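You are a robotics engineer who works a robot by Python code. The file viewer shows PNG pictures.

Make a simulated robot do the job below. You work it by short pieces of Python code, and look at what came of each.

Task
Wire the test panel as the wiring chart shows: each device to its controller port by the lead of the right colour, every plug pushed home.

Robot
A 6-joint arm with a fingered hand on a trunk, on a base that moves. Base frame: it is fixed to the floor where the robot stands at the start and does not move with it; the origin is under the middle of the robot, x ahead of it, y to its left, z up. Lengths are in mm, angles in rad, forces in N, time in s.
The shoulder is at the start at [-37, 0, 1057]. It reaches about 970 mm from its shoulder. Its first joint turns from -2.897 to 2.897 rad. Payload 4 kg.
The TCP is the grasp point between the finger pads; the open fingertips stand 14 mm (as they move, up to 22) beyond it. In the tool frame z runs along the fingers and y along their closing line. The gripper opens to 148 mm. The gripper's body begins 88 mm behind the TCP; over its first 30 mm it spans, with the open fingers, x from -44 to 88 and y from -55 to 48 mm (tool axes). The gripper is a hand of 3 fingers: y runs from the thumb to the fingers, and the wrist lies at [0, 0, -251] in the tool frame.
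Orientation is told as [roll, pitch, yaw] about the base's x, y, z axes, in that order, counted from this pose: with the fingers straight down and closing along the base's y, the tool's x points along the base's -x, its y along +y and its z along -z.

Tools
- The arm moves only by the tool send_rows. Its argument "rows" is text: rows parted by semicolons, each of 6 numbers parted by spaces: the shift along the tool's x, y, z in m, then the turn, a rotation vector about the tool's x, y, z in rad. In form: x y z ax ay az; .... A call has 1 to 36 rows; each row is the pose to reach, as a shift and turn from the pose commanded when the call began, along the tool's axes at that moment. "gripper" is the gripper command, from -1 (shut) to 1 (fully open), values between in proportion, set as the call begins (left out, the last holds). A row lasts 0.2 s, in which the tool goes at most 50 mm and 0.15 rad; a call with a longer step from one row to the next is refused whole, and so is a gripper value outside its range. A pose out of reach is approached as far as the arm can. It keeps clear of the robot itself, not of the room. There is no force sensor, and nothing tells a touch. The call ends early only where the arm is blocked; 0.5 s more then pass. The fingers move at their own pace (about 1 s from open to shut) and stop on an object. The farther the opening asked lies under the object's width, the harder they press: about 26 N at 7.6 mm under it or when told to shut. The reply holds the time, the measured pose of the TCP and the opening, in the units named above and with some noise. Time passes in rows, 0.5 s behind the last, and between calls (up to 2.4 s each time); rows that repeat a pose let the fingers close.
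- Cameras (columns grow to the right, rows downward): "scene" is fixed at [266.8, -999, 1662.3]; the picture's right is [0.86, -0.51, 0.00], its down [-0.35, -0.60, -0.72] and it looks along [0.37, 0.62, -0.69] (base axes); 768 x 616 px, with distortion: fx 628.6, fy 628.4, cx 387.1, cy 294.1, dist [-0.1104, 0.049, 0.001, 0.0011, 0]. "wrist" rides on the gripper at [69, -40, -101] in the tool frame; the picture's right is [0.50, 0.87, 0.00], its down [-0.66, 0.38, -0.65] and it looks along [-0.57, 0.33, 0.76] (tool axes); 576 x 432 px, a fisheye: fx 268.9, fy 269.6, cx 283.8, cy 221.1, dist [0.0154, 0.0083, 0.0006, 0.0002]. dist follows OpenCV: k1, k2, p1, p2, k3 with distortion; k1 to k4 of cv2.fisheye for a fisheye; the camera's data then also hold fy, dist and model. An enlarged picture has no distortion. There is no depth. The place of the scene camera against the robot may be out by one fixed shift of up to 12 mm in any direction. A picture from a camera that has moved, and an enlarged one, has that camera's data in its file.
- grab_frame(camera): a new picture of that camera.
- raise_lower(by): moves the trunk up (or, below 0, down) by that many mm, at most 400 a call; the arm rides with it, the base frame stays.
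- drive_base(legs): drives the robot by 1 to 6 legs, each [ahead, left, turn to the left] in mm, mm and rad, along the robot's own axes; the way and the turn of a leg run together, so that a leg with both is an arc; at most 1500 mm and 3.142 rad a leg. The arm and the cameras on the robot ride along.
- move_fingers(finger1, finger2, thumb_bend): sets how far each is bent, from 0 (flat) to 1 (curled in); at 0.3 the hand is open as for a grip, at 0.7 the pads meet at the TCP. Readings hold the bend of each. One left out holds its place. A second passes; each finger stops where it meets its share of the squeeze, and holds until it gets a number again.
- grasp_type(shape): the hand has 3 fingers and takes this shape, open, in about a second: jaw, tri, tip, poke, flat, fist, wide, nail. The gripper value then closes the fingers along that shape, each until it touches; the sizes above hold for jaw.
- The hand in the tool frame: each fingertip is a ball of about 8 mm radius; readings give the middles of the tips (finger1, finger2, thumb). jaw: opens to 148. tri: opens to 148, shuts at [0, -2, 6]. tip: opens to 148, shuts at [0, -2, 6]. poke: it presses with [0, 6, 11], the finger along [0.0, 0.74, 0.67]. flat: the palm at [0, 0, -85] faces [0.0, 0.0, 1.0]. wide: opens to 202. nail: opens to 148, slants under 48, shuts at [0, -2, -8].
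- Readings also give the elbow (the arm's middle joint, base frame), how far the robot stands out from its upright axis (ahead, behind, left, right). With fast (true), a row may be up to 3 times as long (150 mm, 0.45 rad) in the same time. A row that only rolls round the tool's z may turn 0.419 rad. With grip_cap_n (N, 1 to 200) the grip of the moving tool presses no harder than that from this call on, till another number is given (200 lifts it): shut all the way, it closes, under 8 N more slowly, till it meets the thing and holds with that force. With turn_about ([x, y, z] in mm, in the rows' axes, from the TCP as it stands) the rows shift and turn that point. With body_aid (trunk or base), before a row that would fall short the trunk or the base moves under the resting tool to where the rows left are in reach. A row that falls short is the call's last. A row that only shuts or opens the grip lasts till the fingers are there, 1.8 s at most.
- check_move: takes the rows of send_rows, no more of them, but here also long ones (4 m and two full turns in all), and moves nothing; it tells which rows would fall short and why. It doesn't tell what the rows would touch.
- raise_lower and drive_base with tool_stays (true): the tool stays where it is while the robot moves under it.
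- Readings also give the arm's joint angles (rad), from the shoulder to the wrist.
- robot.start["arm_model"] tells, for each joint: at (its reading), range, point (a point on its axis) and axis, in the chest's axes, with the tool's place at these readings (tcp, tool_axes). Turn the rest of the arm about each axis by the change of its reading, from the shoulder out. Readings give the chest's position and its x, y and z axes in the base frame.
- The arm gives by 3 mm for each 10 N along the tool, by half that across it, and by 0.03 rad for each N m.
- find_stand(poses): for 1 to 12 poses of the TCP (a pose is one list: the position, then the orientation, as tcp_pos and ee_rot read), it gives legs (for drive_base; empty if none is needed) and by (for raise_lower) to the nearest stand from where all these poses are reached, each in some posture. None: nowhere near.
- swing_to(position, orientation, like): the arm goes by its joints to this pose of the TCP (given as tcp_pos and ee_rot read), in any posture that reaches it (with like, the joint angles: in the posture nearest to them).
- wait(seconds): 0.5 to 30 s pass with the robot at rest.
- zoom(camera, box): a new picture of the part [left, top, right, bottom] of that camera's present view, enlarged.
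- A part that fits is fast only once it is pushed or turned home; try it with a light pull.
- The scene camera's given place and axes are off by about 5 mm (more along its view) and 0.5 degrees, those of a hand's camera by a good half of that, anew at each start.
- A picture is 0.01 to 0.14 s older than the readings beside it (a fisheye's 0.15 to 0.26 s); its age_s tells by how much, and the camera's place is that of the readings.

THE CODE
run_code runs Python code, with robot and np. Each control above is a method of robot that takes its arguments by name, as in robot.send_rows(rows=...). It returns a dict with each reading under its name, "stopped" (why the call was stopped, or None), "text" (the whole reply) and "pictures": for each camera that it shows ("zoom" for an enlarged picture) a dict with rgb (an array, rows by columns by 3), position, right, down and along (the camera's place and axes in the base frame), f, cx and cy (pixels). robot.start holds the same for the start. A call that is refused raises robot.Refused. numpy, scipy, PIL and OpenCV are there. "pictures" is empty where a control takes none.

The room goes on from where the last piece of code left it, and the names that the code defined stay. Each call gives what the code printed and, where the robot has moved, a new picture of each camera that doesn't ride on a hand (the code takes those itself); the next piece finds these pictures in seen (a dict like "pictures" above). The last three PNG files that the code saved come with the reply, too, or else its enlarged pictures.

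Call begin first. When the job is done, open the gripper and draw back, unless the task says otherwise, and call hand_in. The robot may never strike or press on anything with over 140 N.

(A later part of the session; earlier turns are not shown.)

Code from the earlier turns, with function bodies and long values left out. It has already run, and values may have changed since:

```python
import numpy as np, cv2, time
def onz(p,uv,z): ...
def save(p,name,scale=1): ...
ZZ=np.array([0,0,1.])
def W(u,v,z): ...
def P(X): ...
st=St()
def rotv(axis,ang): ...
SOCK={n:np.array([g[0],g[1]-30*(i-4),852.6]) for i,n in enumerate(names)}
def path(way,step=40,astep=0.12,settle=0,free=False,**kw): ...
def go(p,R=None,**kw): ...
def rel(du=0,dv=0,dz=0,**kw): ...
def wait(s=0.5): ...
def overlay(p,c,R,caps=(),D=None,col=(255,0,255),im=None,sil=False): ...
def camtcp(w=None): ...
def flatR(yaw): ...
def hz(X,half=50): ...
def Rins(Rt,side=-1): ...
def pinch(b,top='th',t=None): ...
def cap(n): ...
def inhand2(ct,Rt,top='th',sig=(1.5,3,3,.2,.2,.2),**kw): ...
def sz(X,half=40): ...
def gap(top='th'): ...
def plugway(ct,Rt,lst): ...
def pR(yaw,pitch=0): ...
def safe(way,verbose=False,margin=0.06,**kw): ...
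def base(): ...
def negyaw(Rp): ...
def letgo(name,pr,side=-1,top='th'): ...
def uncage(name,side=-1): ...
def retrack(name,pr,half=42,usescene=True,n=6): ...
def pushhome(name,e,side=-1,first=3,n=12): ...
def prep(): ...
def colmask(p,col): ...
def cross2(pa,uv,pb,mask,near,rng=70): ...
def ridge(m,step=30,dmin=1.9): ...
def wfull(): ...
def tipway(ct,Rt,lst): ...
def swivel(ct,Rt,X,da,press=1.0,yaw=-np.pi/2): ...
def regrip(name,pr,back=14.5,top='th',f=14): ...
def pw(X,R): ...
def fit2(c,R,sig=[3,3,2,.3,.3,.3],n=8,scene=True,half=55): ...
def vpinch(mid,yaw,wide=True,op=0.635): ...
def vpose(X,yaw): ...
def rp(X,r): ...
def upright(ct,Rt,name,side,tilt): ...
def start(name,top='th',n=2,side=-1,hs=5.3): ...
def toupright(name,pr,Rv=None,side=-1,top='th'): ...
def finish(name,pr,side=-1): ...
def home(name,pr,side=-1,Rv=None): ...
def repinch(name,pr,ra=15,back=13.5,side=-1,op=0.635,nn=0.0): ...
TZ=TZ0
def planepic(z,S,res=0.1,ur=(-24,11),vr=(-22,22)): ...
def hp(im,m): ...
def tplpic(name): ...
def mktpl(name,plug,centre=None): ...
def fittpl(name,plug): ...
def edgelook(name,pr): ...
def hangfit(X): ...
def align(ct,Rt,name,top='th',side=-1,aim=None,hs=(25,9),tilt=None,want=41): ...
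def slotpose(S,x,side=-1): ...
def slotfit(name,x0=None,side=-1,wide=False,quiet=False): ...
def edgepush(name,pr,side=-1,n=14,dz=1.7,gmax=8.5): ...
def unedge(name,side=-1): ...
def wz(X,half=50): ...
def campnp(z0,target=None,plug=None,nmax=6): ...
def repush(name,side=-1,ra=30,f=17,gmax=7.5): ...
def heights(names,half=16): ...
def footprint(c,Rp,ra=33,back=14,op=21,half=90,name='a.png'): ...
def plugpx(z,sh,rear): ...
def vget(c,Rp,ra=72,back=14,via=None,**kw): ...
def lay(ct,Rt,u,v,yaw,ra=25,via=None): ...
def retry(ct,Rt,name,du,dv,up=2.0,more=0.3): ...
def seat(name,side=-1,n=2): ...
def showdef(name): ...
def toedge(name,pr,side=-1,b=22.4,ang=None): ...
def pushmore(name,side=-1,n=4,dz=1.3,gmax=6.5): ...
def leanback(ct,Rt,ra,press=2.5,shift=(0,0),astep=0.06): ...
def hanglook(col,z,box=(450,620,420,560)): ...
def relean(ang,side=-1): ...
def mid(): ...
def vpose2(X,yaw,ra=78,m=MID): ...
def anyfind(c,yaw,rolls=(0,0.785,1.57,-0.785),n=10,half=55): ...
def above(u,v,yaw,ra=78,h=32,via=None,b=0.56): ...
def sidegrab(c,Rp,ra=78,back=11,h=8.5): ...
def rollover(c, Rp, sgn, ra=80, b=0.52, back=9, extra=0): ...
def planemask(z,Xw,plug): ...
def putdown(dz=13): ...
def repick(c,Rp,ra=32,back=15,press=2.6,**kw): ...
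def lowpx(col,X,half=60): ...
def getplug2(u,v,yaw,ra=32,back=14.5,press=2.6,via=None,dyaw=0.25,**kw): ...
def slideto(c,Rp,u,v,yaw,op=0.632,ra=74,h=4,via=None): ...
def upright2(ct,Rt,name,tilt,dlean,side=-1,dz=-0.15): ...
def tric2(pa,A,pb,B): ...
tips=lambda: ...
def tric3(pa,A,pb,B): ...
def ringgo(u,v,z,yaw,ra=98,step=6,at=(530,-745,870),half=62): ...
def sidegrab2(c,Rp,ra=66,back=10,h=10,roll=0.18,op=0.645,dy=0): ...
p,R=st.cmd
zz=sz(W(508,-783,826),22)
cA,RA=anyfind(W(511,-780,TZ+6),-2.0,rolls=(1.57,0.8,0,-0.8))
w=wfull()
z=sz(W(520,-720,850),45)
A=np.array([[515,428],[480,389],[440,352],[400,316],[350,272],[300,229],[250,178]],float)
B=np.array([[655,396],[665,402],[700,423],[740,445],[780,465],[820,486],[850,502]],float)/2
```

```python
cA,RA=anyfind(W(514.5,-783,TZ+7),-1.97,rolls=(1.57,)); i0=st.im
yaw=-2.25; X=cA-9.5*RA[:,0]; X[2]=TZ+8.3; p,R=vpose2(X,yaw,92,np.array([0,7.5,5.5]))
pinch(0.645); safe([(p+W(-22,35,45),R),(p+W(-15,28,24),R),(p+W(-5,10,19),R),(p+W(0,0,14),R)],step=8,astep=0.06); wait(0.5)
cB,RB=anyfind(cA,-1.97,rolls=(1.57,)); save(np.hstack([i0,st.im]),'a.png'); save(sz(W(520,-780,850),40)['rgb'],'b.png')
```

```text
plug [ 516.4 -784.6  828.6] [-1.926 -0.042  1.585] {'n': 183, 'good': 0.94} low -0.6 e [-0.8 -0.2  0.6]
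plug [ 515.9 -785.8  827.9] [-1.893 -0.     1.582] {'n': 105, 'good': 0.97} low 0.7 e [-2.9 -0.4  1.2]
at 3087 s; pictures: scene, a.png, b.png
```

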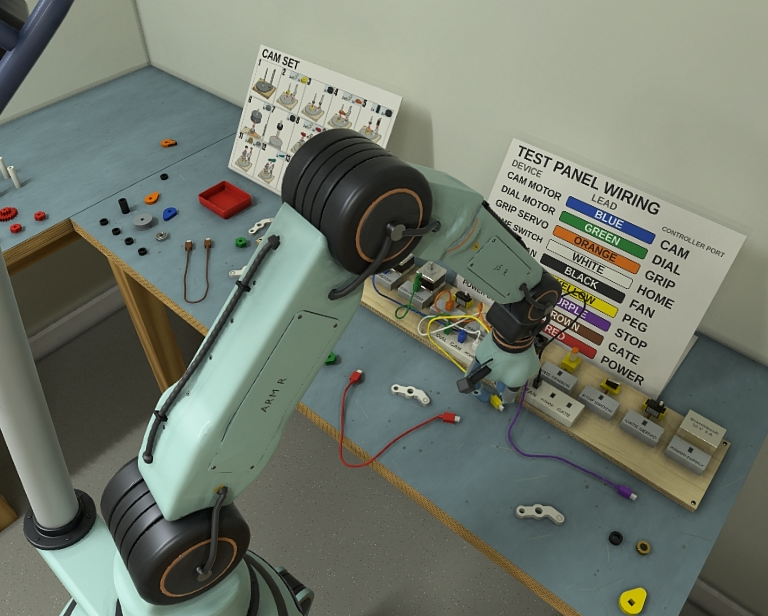

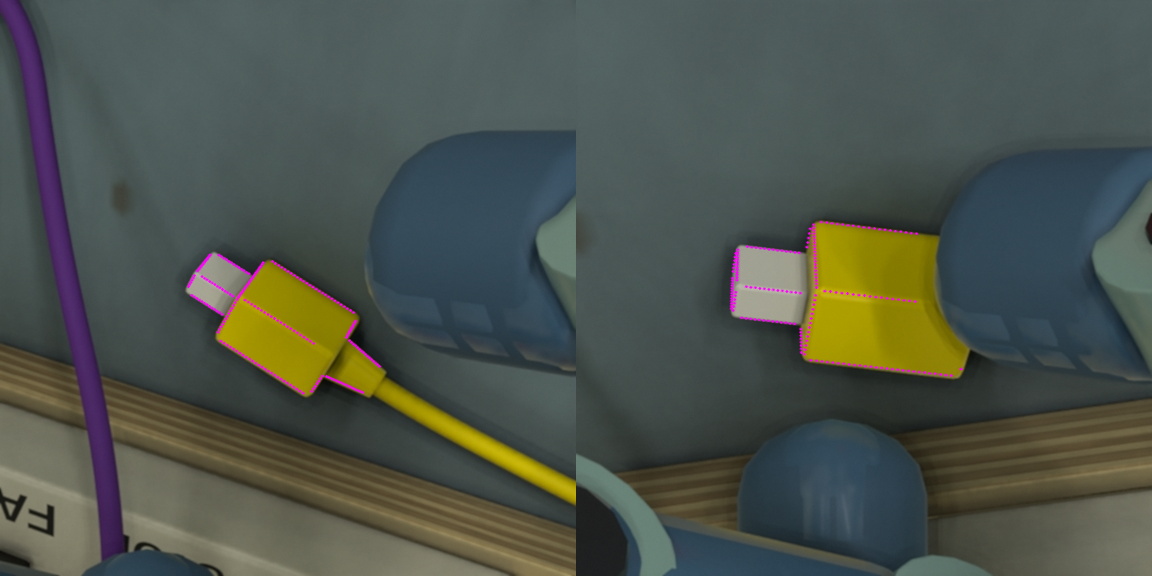

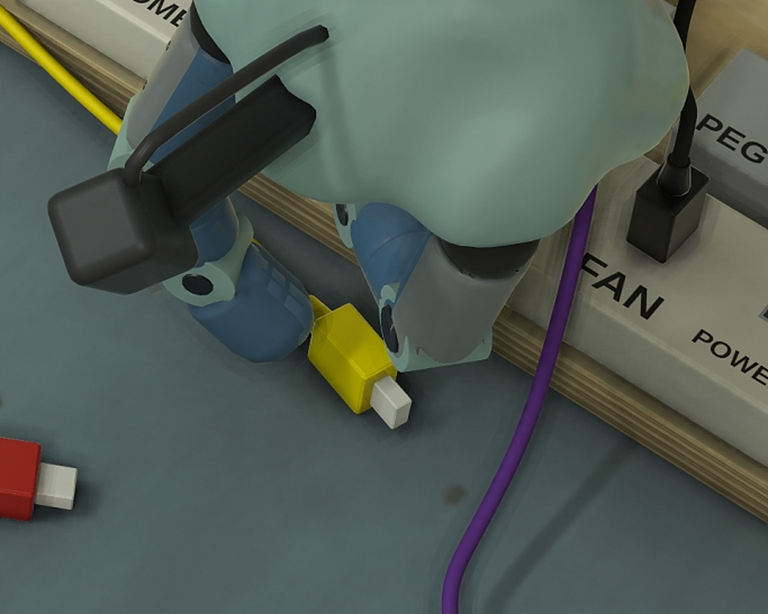

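```python
rel(-6,0,5,step=4); pinch(0.685)
M2=np.array([0,5.6,5.3]); yw=-3.24
wp=lambda u,v,h,y=yw,ra=102: vpose2(W(u,v,TZ+h),y,ra,M2)
safe([wp(520,-776,28,-2.7,98),wp(530,-771,27),wp(535,-771,22)],step=6,astep=0.06); wait(0.5); e=camtcp()[0]-st.cmd[0]; print(P(e)); i0=wz(cA,60)['rgb']
eu,ev,ez=P(e)*0.8
path([wp(535-eu,-771-ev,15-ez),wp(534.5-eu,-771-ev,9.5-ez)],step=3); wait(0.5); print(P(camtcp()[0]-st.cmd[0])); i1=wz(cA,60)['rgb']
path([wp(500,-778,9.3-ez)],step=4); wait(0.5); i2=wz(W(490,-785,TZ+7),60)['rgb']
save(np.hstack([i0,i1,i2]),'a.png',0.7); save(sz(W(500,-780,850),45)['rgb'],'b.png')
```

```text
[ 1.037 -0.144  1.565]
[-1.161  0.34   2.536]
at 3099 s; pictures: scene, a.png, b.png
```

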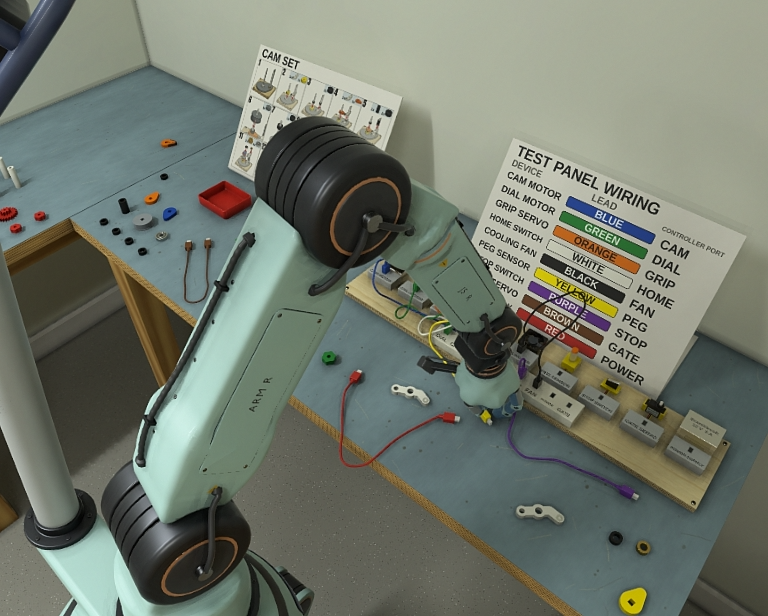

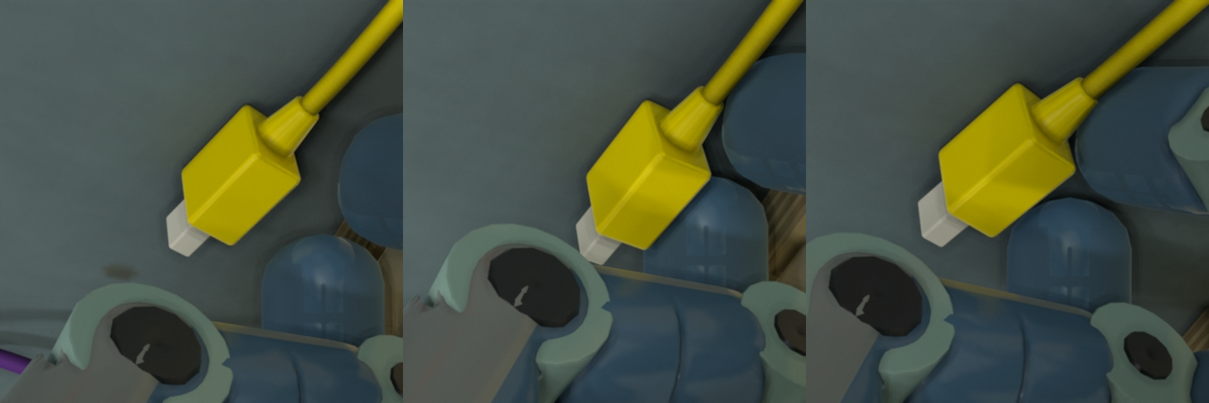

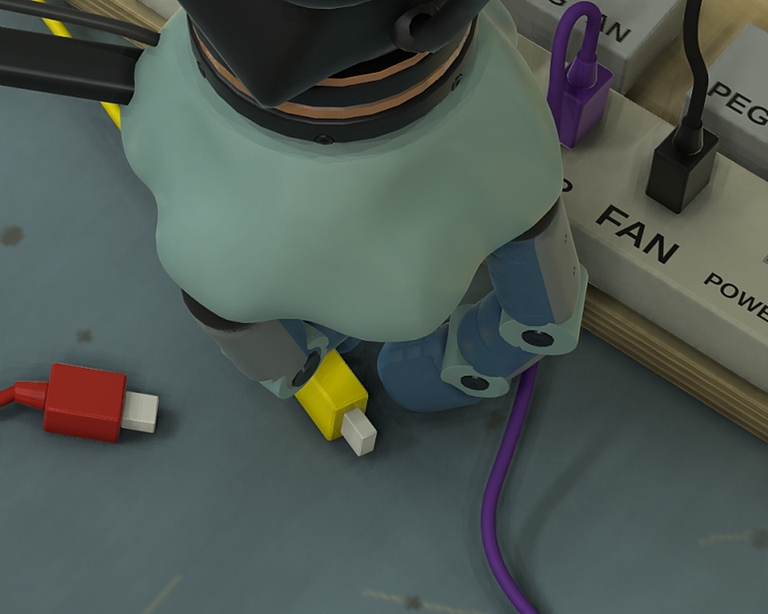

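```python
rel(4,3,6,step=3); rel(0,10,25,step=6); wait(0.5)
p,R=vpose2(W(487,-780,TZ+8),-2.1,75); pinch(0.6); safe([(p+W(-4,8,34),R)],step=10,astep=0.08); wait(0.5)
cA,RA=anyfind(W(484,-792,TZ+7),-2.05,rolls=(1.57,)); save(st.im,'a.png'); save(sz(W(490,-790,850),50)['rgb'],'b.png')
```

```text
plug [ 481.3 -785.8  828.6] [-1.996  0.033  1.767] {'n': 126, 'good': 0.75} low 0.3 e [-1.8 -0.2  0.2]
at 3107 s; pictures: scene, a.png, b.png
```

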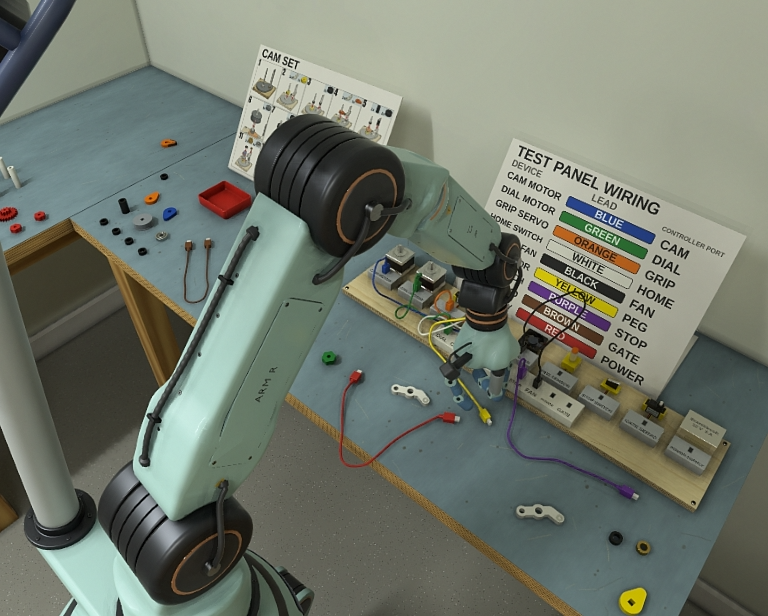

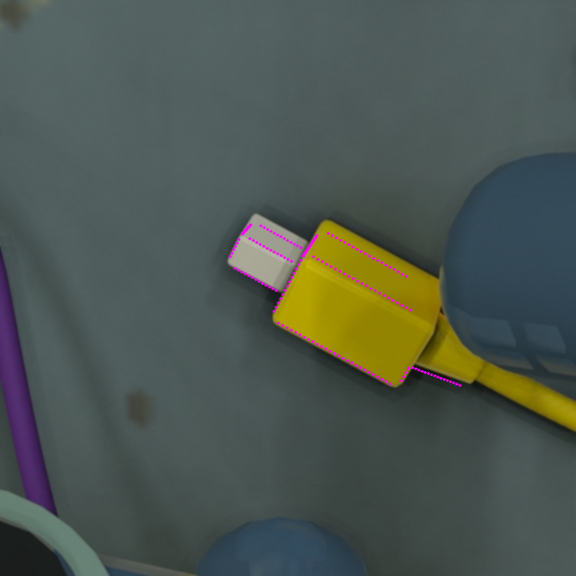

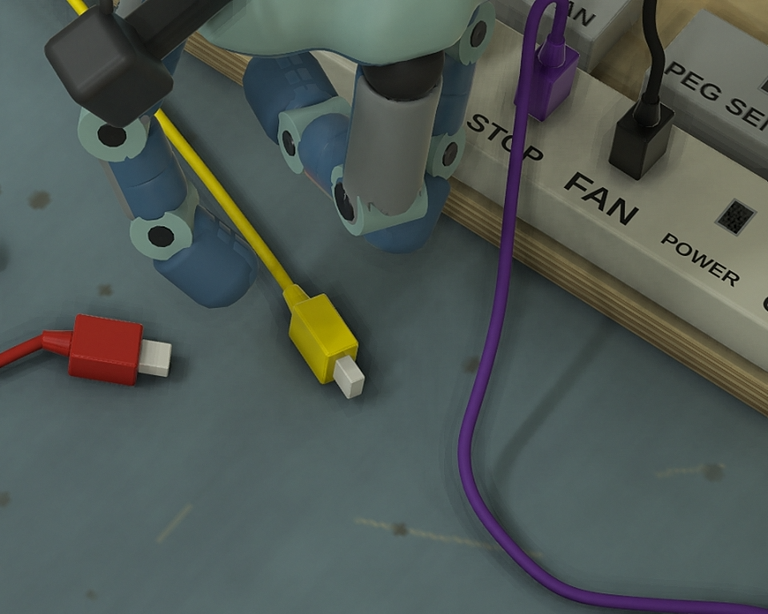

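```python
cA,RA=anyfind(W(480,-785,TZ+7),-2.03,rolls=(1.57,1.5)); i0=st.im
ct,Rt=sidegrab(cA,RA,back=10,h=8.3); g=gap(); print(g)
if g>20:
    rel(0,0,5,step=3); p,R=st.cmd; c0=p+R@ct; Rh=rotv(ZZ,-2.3-negyaw(RA))@R
    safe([(W(440,-825,c0[2])-Rh@ct,Rh),(W(408,-870,c0[2])-Rh@ct,Rh)],step=7,astep=0.04); wait(0.5); print(gap())
save(np.hstack([i0,hz(ct)[0]['rgb']]),'a.png'); save(sz(W(470,-780,850),90)['rgb'],'b.png')
```

```text
plug [ 480.4 -785.6  829.1] [-2.037 -0.072  1.581] {'n': 124, 'good': 0.93} low -0.7 e [-1.8 -0.2  0.2]
5 22.5; 8 21.6; 21.587496381007224
21.587496381007224
at 3122 s; pictures: scene, a.png, b.png
```

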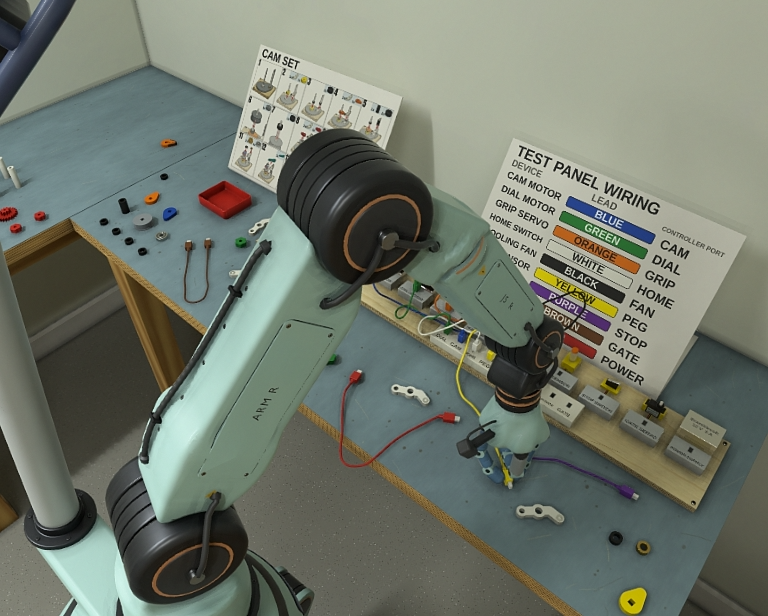

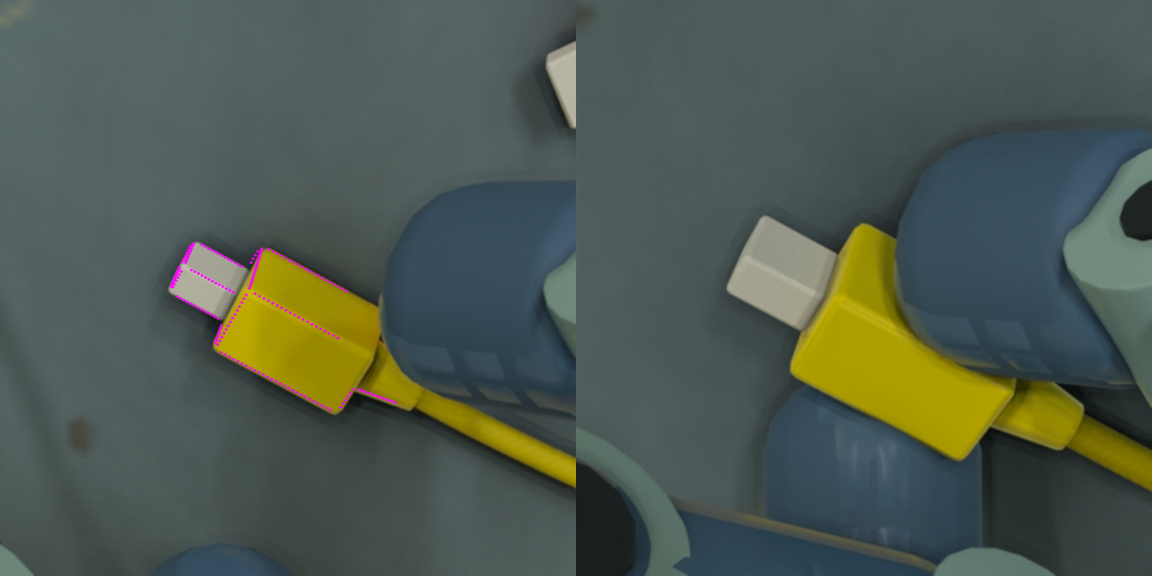

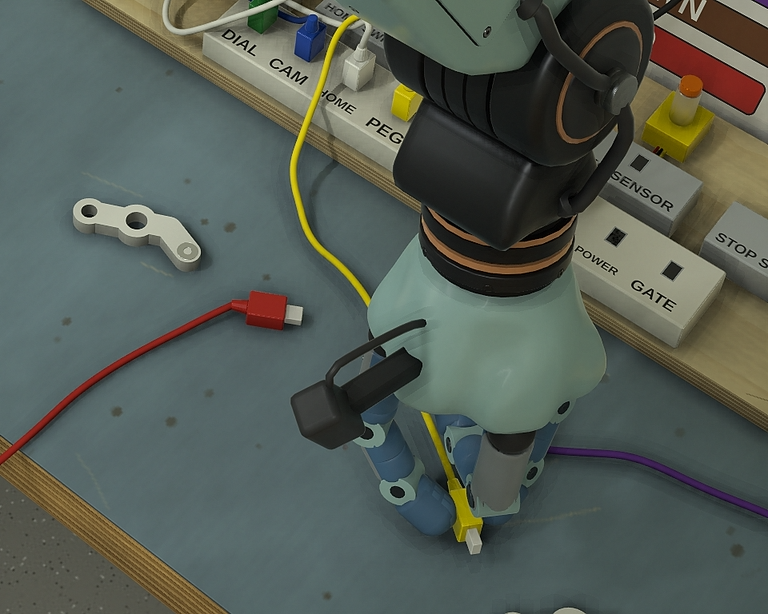

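```python
rel(0,0,-4,step=3); cap(10); pinch(0.66); pinch(0.58); rel(0,0,28,step=8); wait(0.5)
cA,RA=anyfind(W(408,-870,TZ+7),-2.3,rolls=(1.57,0,1.4)); save(st.im,'a.png')
```

```text
plug [ 407.9 -870.2  828.3] [-2.314 -0.026  1.572] {'n': 157, 'good': 0.0} low -0.5 e [-1.2 -0.1  0.1]
at 3127 s; pictures: scene, a.png
```

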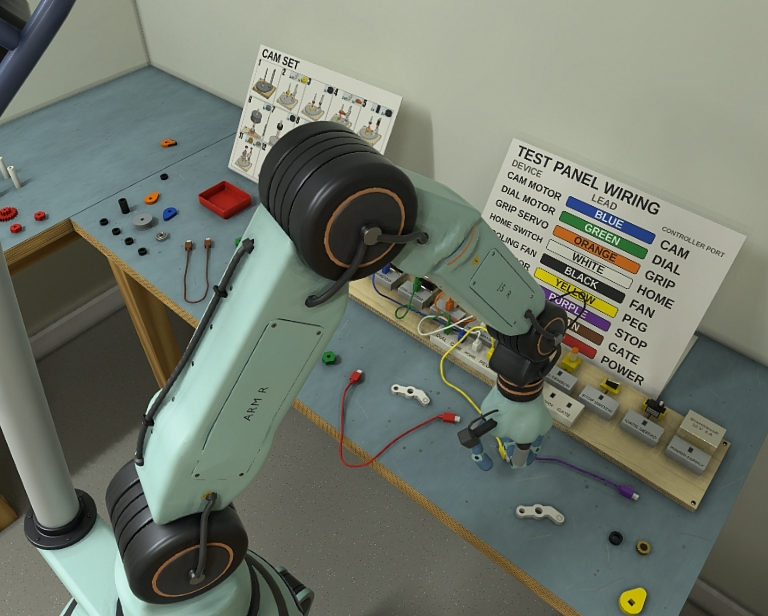

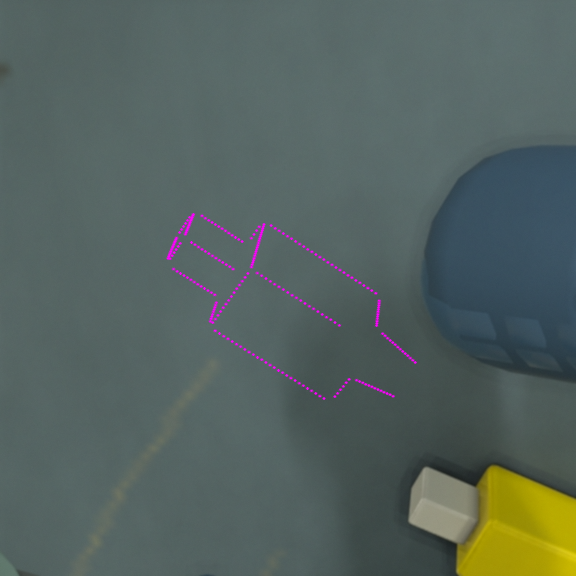

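```python
z0=wz(W(430,-850,TZ+7),70); 
p,R=vpose2(W(445,-835,TZ+8),-2.3,78); go(p+ZZ*34,R,step=10); wait(0.5)
z=wz(W(440,-840,TZ+7),70); im=z['rgb'].astype(int); m=(im[...,0]>130)&(im[...,1]>130)&(im[...,2]>125); ys,xs=np.nonzero(m); t=P(onz(z,np.array([np.median(xs),np.median(ys)]),TZ+8)); print(t)
cA,RA=anyfind(W(t[0]+2.5,t[1]+3,TZ+7),-2.3,rolls=(1.57,0,1.4)); save(np.hstack([z['rgb'],st.im]),'a.png'); save(wfull()['rgb'],'b.png',2)
```

```text
[ 443.364 -848.198  828.8  ]
plug [ 445.8 -844.5  828.3] [-2.132 -0.015  1.62 ] {'n': 159, 'good': 0.94} low 2.5 e [-0.6  0.1  0.9]
at 3129 s; pictures: scene, a.png, b.png
```

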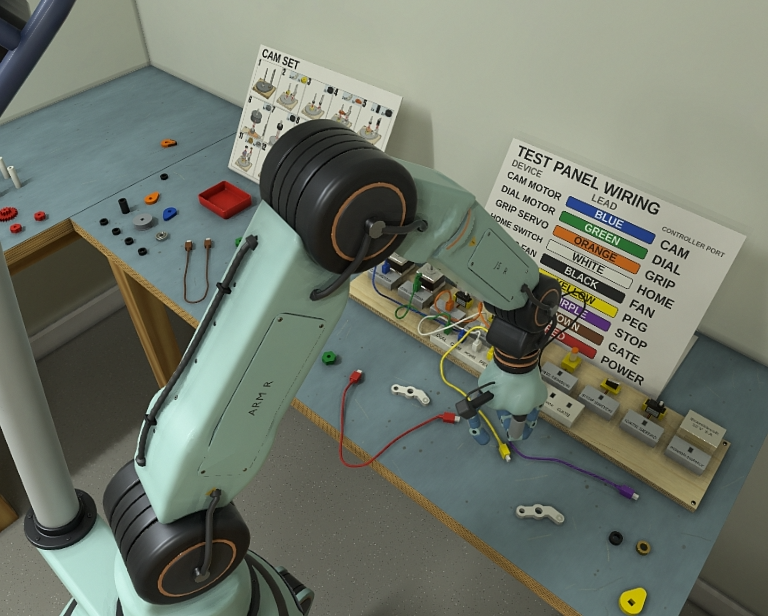

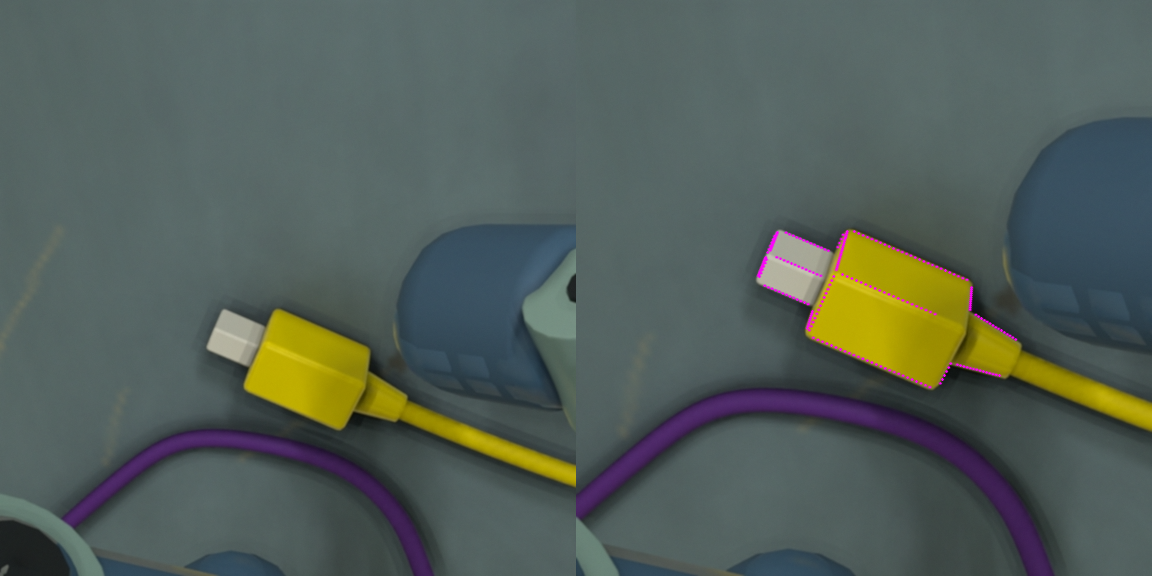

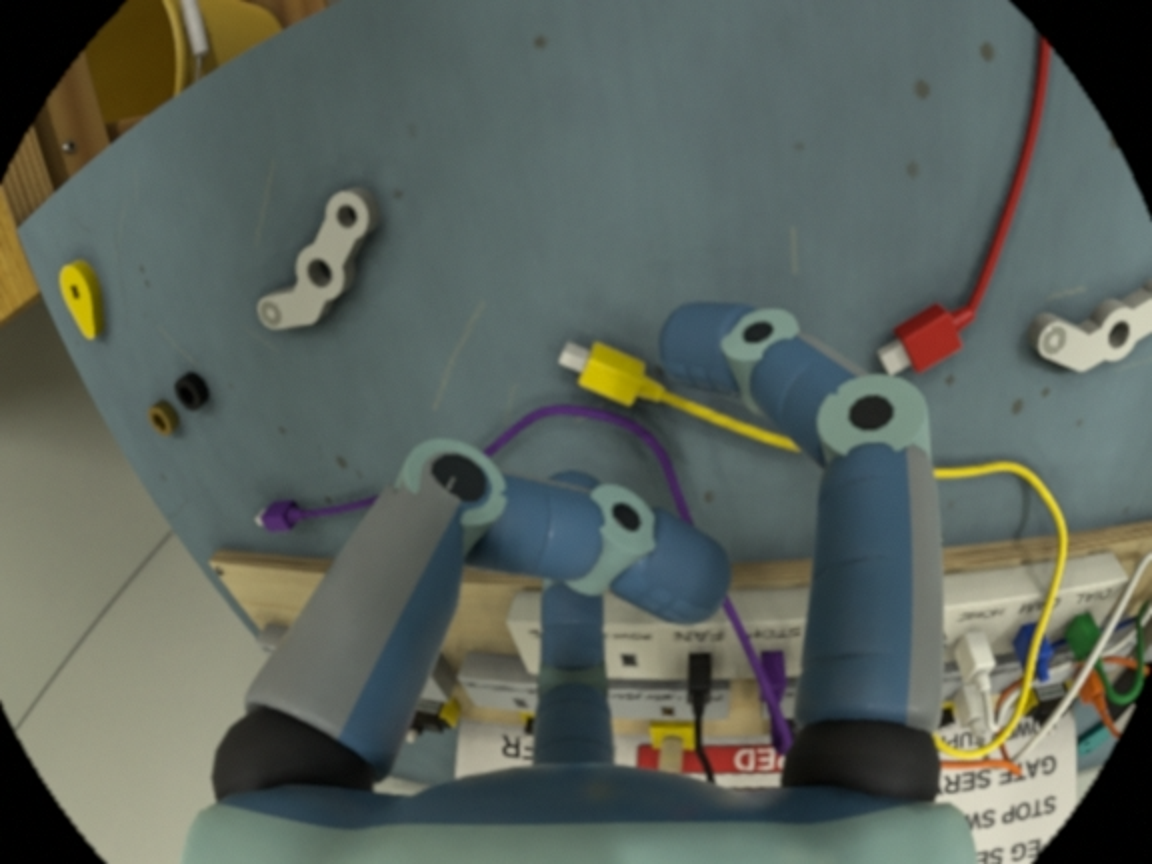

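```python
def sidegrab(c,Rp,ra=78,back=11,h=8.5,op=0.63):
    yaw=negyaw(Rp); e=st.e*0.7; X=c-back*Rp[:,0]; X[2]=TZ+h; p,R=vpose2(X,yaw,ra,np.array([0,7.5,5.5])); p=p-e
    go(p+ZZ*16,R,step=15); pinch(op); go(p,R,step=5); pinch(0.66)
    for k in (5,8):
        cap(k); pinch(0.76); wait(0.5); print(k,round(gap(),1),end='; ')
    return R.T@(c-p-e),R.T@Rp
cap(20); ct,Rt=sidegrab(cA,RA,back=10,h=8.8,op=0.655); g=gap(); print(g)
if g>20:
    rel(0,0,4,step=3); p,R=st.cmd; c0=p+R@ct; Rh=rotv(ZZ,-2.55-negyaw(RA))@R
    safe([(W(350,-868,c0[2])-Rh@ct,Rh)],step=7,astep=0.04); wait(1.5); print(gap()); save(sz(W(470,-780,850),90)['rgb'],'b.png')
save(hz(ct)[0]['rgb'],'a.png')
```

```text
5 23.5; 8 21.4; 21.447843714462298
21.447843714462298
at 3143 s; pictures: scene, b.png, a.png
```

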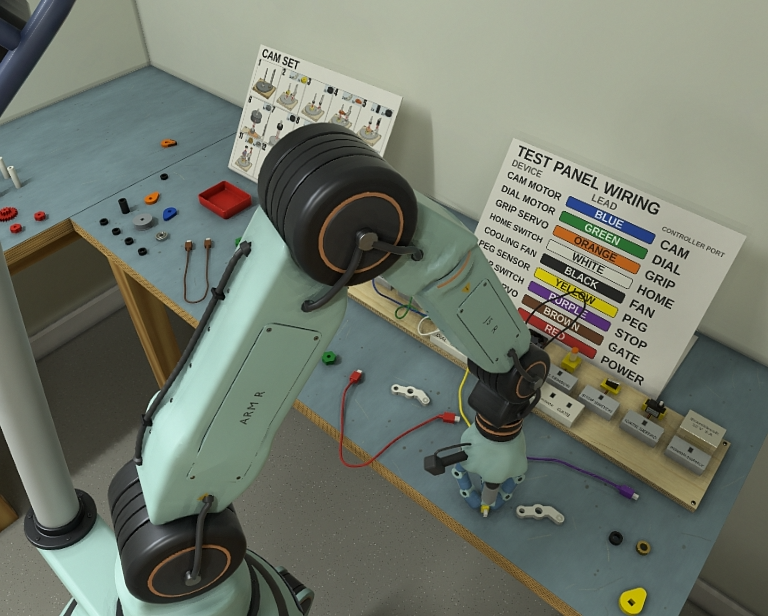

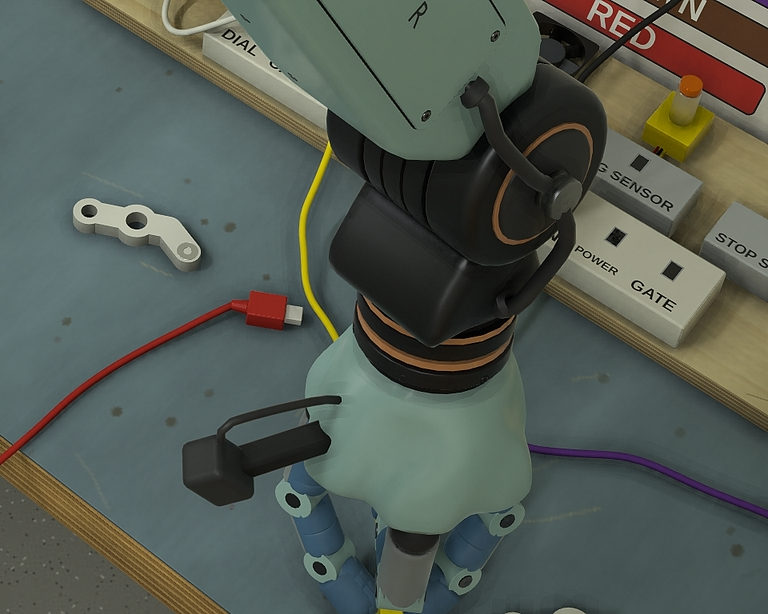

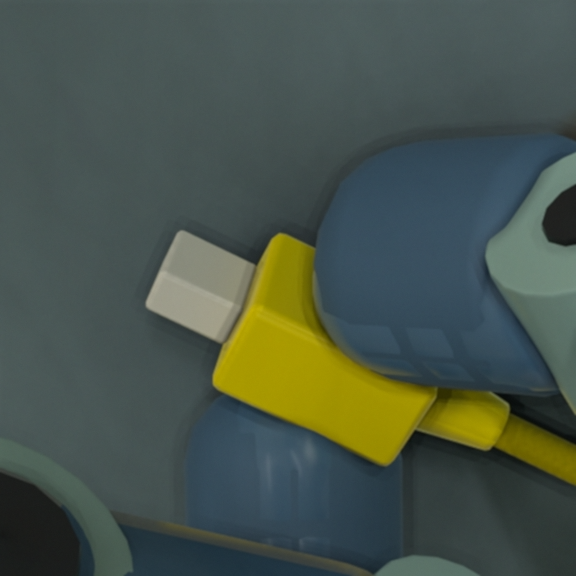

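```python
def tonguefind(u,v,half=70):
    z=wz(W(u,v,TZ+7),half); im=z['rgb'].astype(int); m=((im.min(2)>120)&(im.max(2)-im.min(2)<28)).astype(np.uint8); m=cv2.erode(m,np.ones((7,7),np.uint8)); n,lab,stt,cen=cv2.connectedComponentsWithStats(m)
    T=[P(onz(z,cen[i],TZ+7)) for i in range(1,n) if 250<stt[i,4]<7000]; st.i0=z['rgb']; T.sort(key=lambda t: np.hypot(t[0]-u,t[1]-v)); print(np.round(T,0)); return T[0]
p,R=st.cmd; c0=p+R@ct; Rh=rotv(ZZ,0.2)@R
safe([(W(388,-860,c0[2])-Rh@ct,Rh)],step=6,astep=0.04); rel(0,0,-3.5,step=3); cap(10); pinch(0.66); pinch(0.58); rel(0,0,28,step=8); wait(0.5)
t=tonguefind(392,-858); cA,RA=anyfind(W(t[0]+2.5,t[1]+3,TZ+7),-2.3,rolls=(1.57,0,1.4)); save(np.hstack([st.i0,st.im]),'a.png')
```

```text
[[ 384. -867.  828.]]
plug [ 386.3 -863.8  827.9] [-2.308  0.001  1.598] {'n': 159, 'good': 0.93} low 2.1 e [-1.4 -0.9 -0.5]
at 3151 s; pictures: scene, a.png
```

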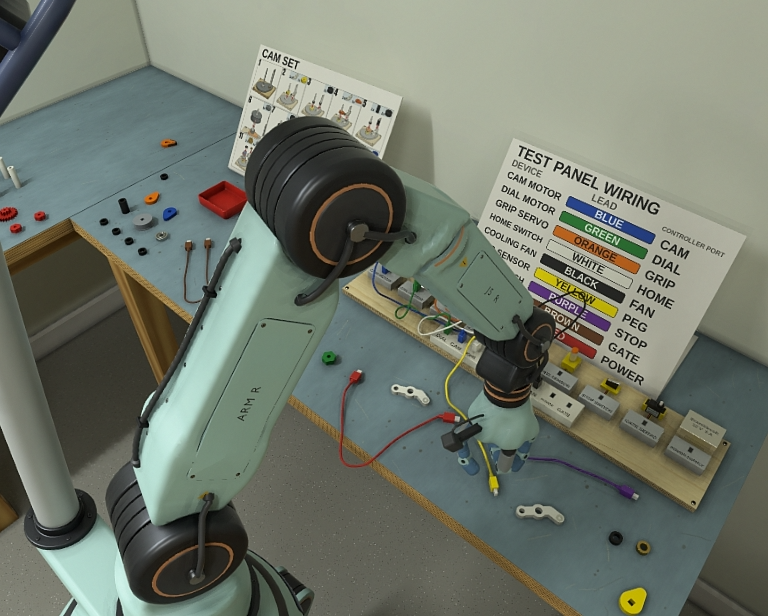

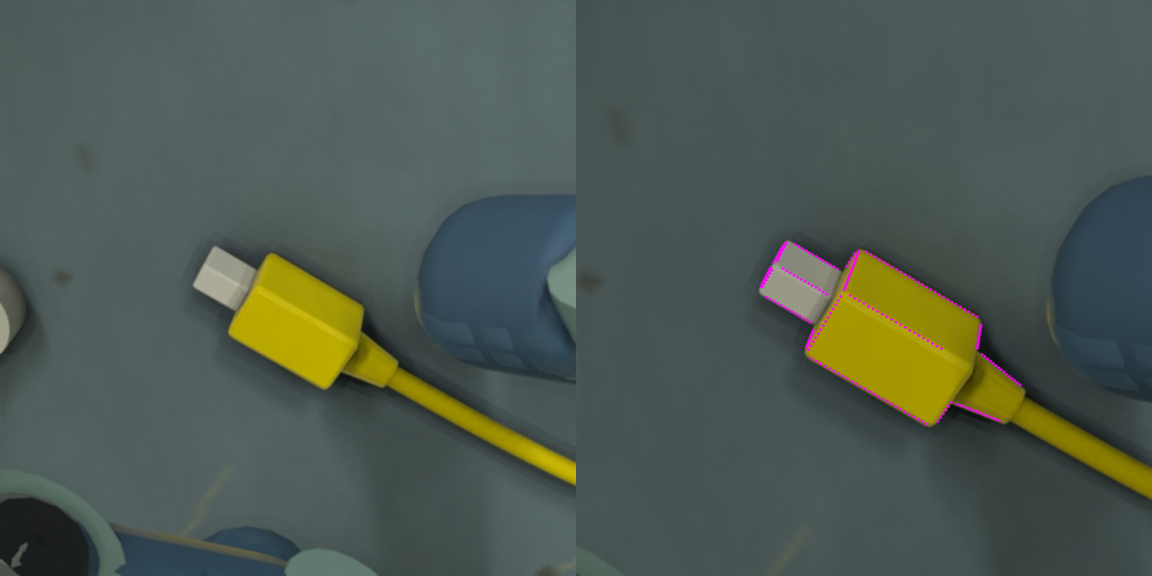

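```python
cn=rollover(cA,RA,+1); print(P(cn))
p,R=vpose2(cn-12*flatR(-2.3)[:,0],-2.3,78); pinch(0.58); go(p+ZZ*36,R,step=10); wait(0.5)
t=tonguefind(*P(cn)[:2]); cA,RA=anyfind(W(t[0]+2.5,t[1]+3,TZ+6),-2.3,rolls=(0,1.57,0.5,-0.5)); save(np.hstack([st.i0,st.im]),'a.png')
```

```text
[ 396.189 -871.245  826.148]
[[ 399. -874.  828.]
 [ 391. -916.  828.]]
plug [ 401.4 -870.8  827. ] [-2.206 -0.039  0.079] {'n': 150, 'good': 0.97} low 0.5 e [ 0.3 -0.8  0.9]
at 3165 s; pictures: scene, a.png
```

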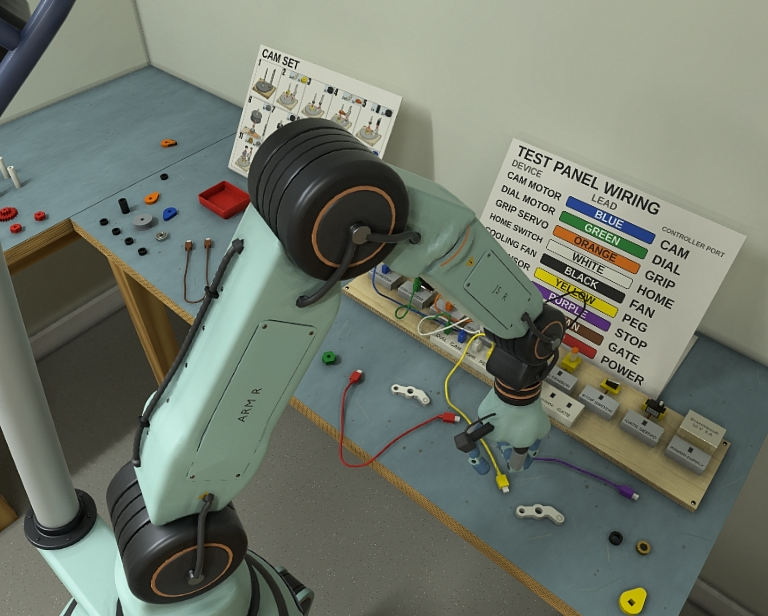

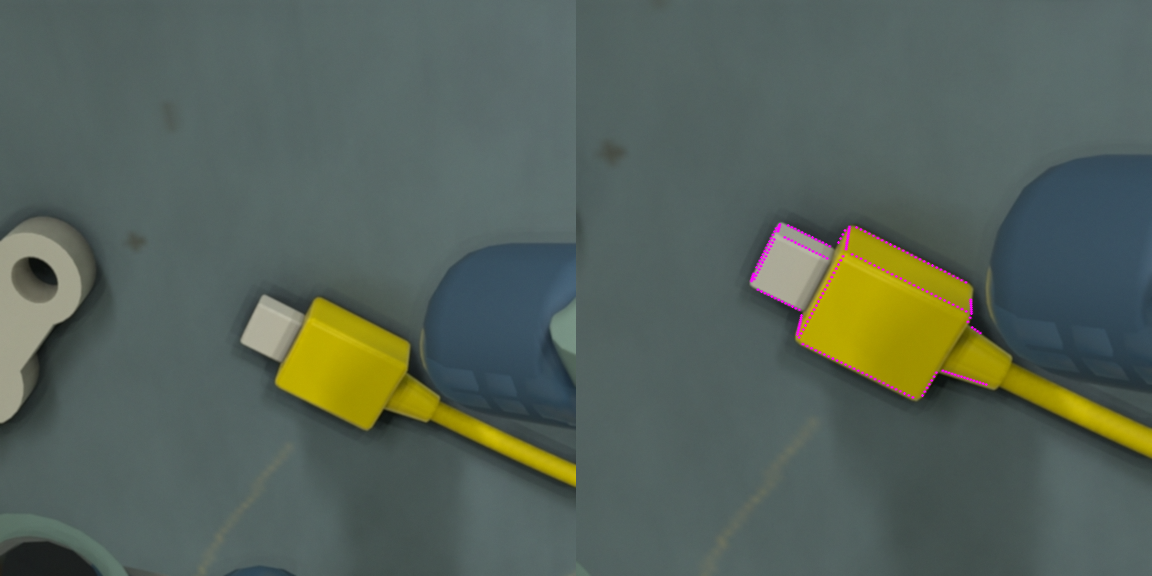

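```python
ct,Rt=getplug2(401.4,-870.8,-2.206,ra=33,back=14.5,op=0.63); save(sz(W(480,-790,850),90)['rgb'],'b.png')
```

```text
plug [ 401.3 -871.   826.7] [-2.212 -0.046 -0.006] {'n': 165, 'good': 0.96} low 0.1 e [-1.  -1.5  0.5]
ez [-0.1  1.2  0.5] at table 0.9 6 30.7; 8 27.1; 25.1
sh [-0.88 -0.39 16.79] ang 37.2 ax_x 0.026 n_x -0.159 {'n': 101, 'good': 1.0} tips in plug frame [[-11.5, -12.7, 0.9], [-13.1, 12.2, 3.7]]
[[11.2, 4.4, 5.6], [-13.8, 6.0, 5.6], [-0.2, 27.4, -42.4]]
at 3183 s; pictures: scene, a.png, b.png
```

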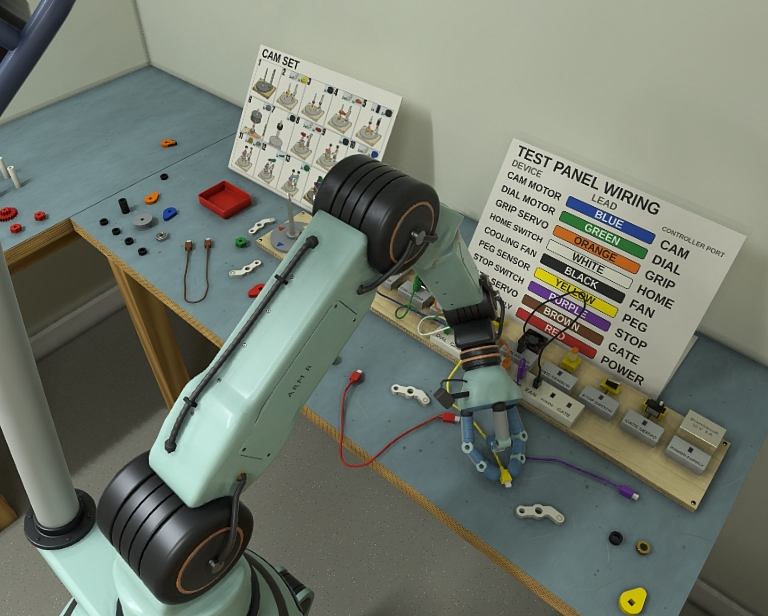

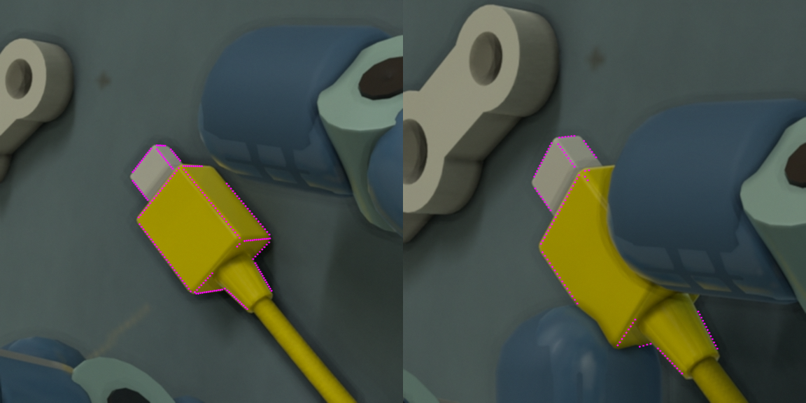

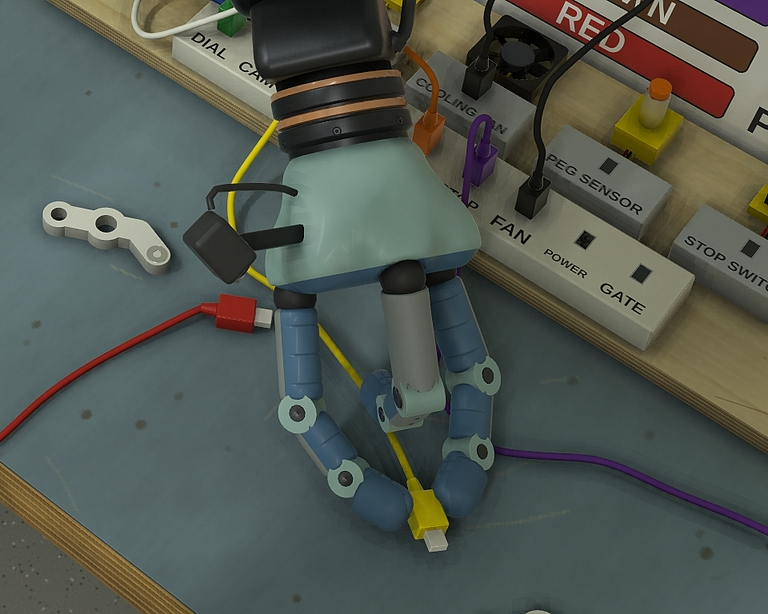

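```python
name='dPEG'; S=W(*SOCK[name]); Ri=Rins(Rt,-1); print('tool z',P(Ri[:,2]).round(2),'x',P(Ri[:,0]).round(2),'wrist',P(S-251*Ri[:,2]).round(0))
way=plugway(ct,Rt,[(W(420,-868,900),pR(-2.1,0.1)),(W(480,-880,960),pR(-1.8,0.45)),(W(540,-890,965),pR(-1.6,0.95))])
safe(way,step=14,astep=0.06,verbose=True); wait(0.5); print(gap()); ct,Rt=inhand2(ct,Rt)
save(wfull()['rgb'],'a.png',2); save(sz(W(560,-800,920),90)['rgb'],'b.png')
```

```text
tool z [ 0.12  0.59 -0.8 ] x [-0.99  0.16 -0.03] wrist [ 591. -981. 1052.]
[[ 0.    0.56  0.    1.85 -0.81  1.25 -0.41  0.  ]
 [-0.    0.43  0.    1.93 -0.85  1.16 -0.39  0.  ]
 [ 0.04  0.34  0.    1.94 -0.82  1.06 -0.56  0.  ]
 [ 0.09  0.26  0.    1.93 -0.74  0.96 -0.76  0.  ]
 [ 0.16  0.21  0.    1.9  -0.61  0.87 -1.01  0.  ]
 [ 0.26  0.22  0.    1.82 -0.35  0.83 -1.34  0.  ]
 [ 0.35  0.26  0.    1.71 -0.07  0.86 -1.67  0.  ]
 [ 0.44  0.33  0.    1.59  0.17  0.96 -1.94  0.  ]] [ 0.44  0.33  0.    1.59  0.17  0.96 -1.94  0.  ]
25.252524626262616
sh [-0.97 -1.73 16.14] ang 42.8 ax_x 0.007 n_x -0.161 {'n': 108, 'good': 0.89} tips in plug frame [[-11.8, -12.5, 0.7], [-13.3, 12.5, 3.7]]
at 3188 s; pictures: scene, a.png, b.png
```

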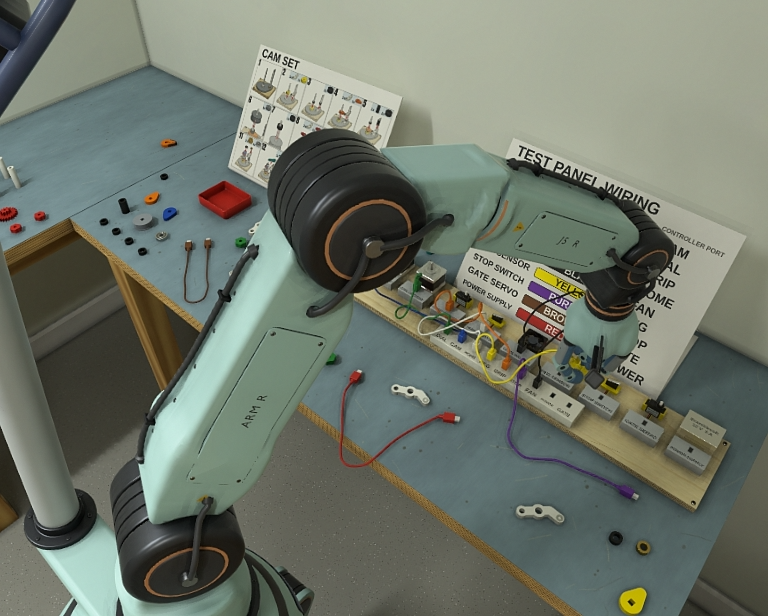

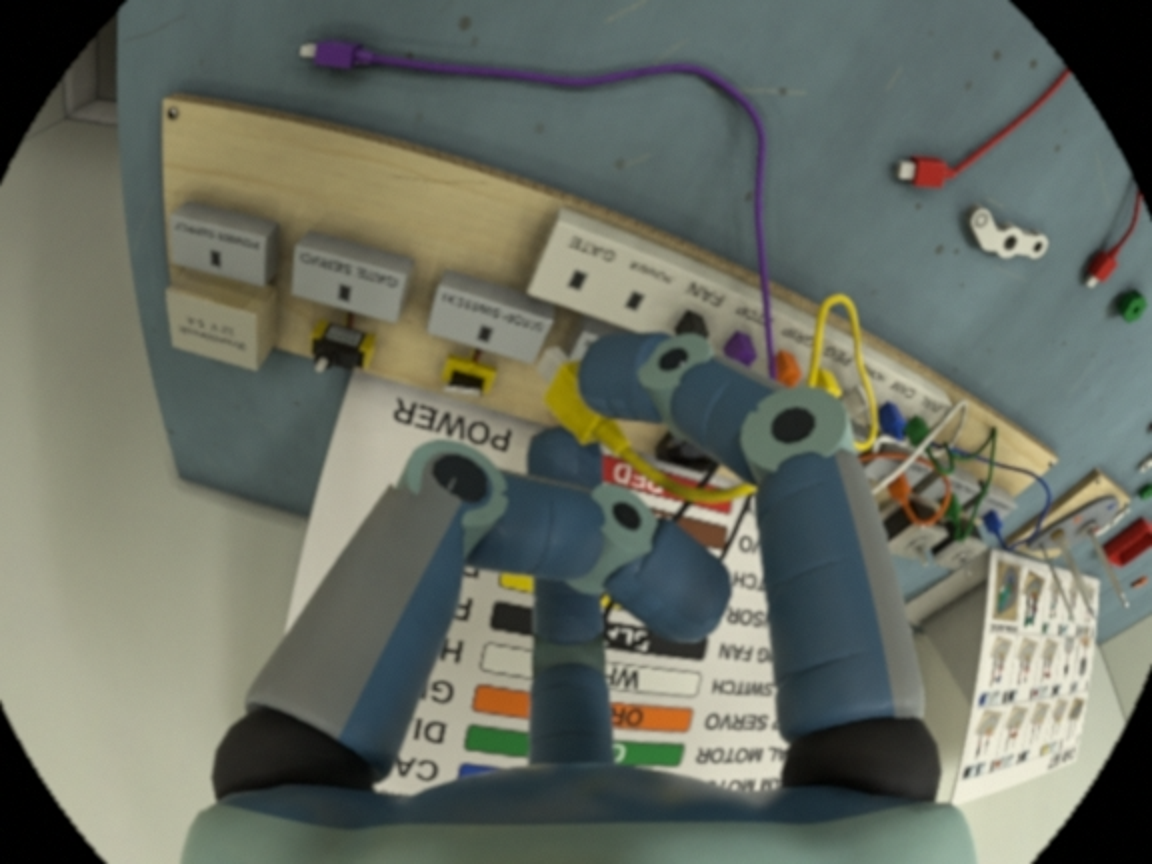

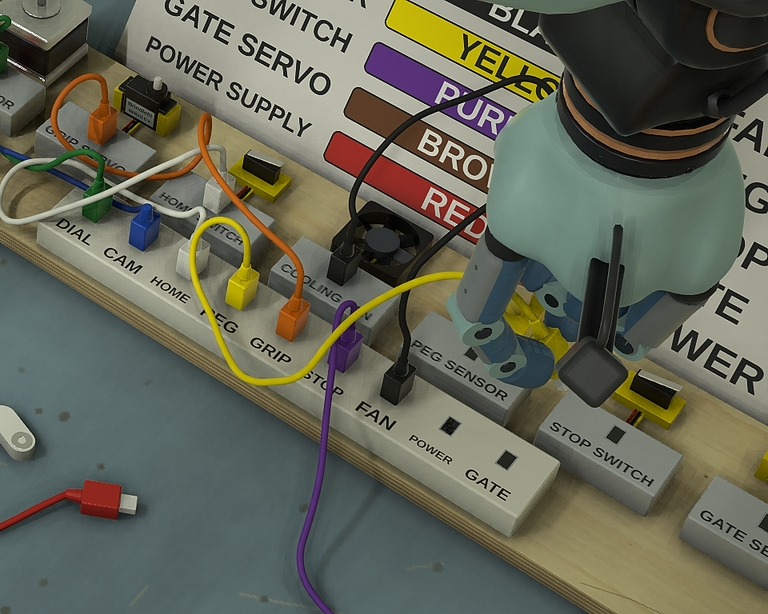

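```python
way=plugway(ct,Rt,[(W(585,-885,935),pR(-1.57,1.15)),(W(612,-865,905),pR(-1.57,1.3))])
safe(way,step=10,astep=0.06); wait(0.5); print(gap()); ct,Rt=inhand2(ct,Rt)
save(wfull()['rgb'],'a.png',2); save(sz(W(600,-810,920),80)['rgb'],'b.png')
```

```text
25.252524626262616
sh [-0.95 -2.   15.9 ] ang 43.5 ax_x -0.001 n_x -0.162 {'n': 109, 'good': 0.86} tips in plug frame [[-11.9, -12.4, 0.4], [-13.2, 12.6, 3.6]]
at 3191 s; pictures: scene, a.png, b.png
```

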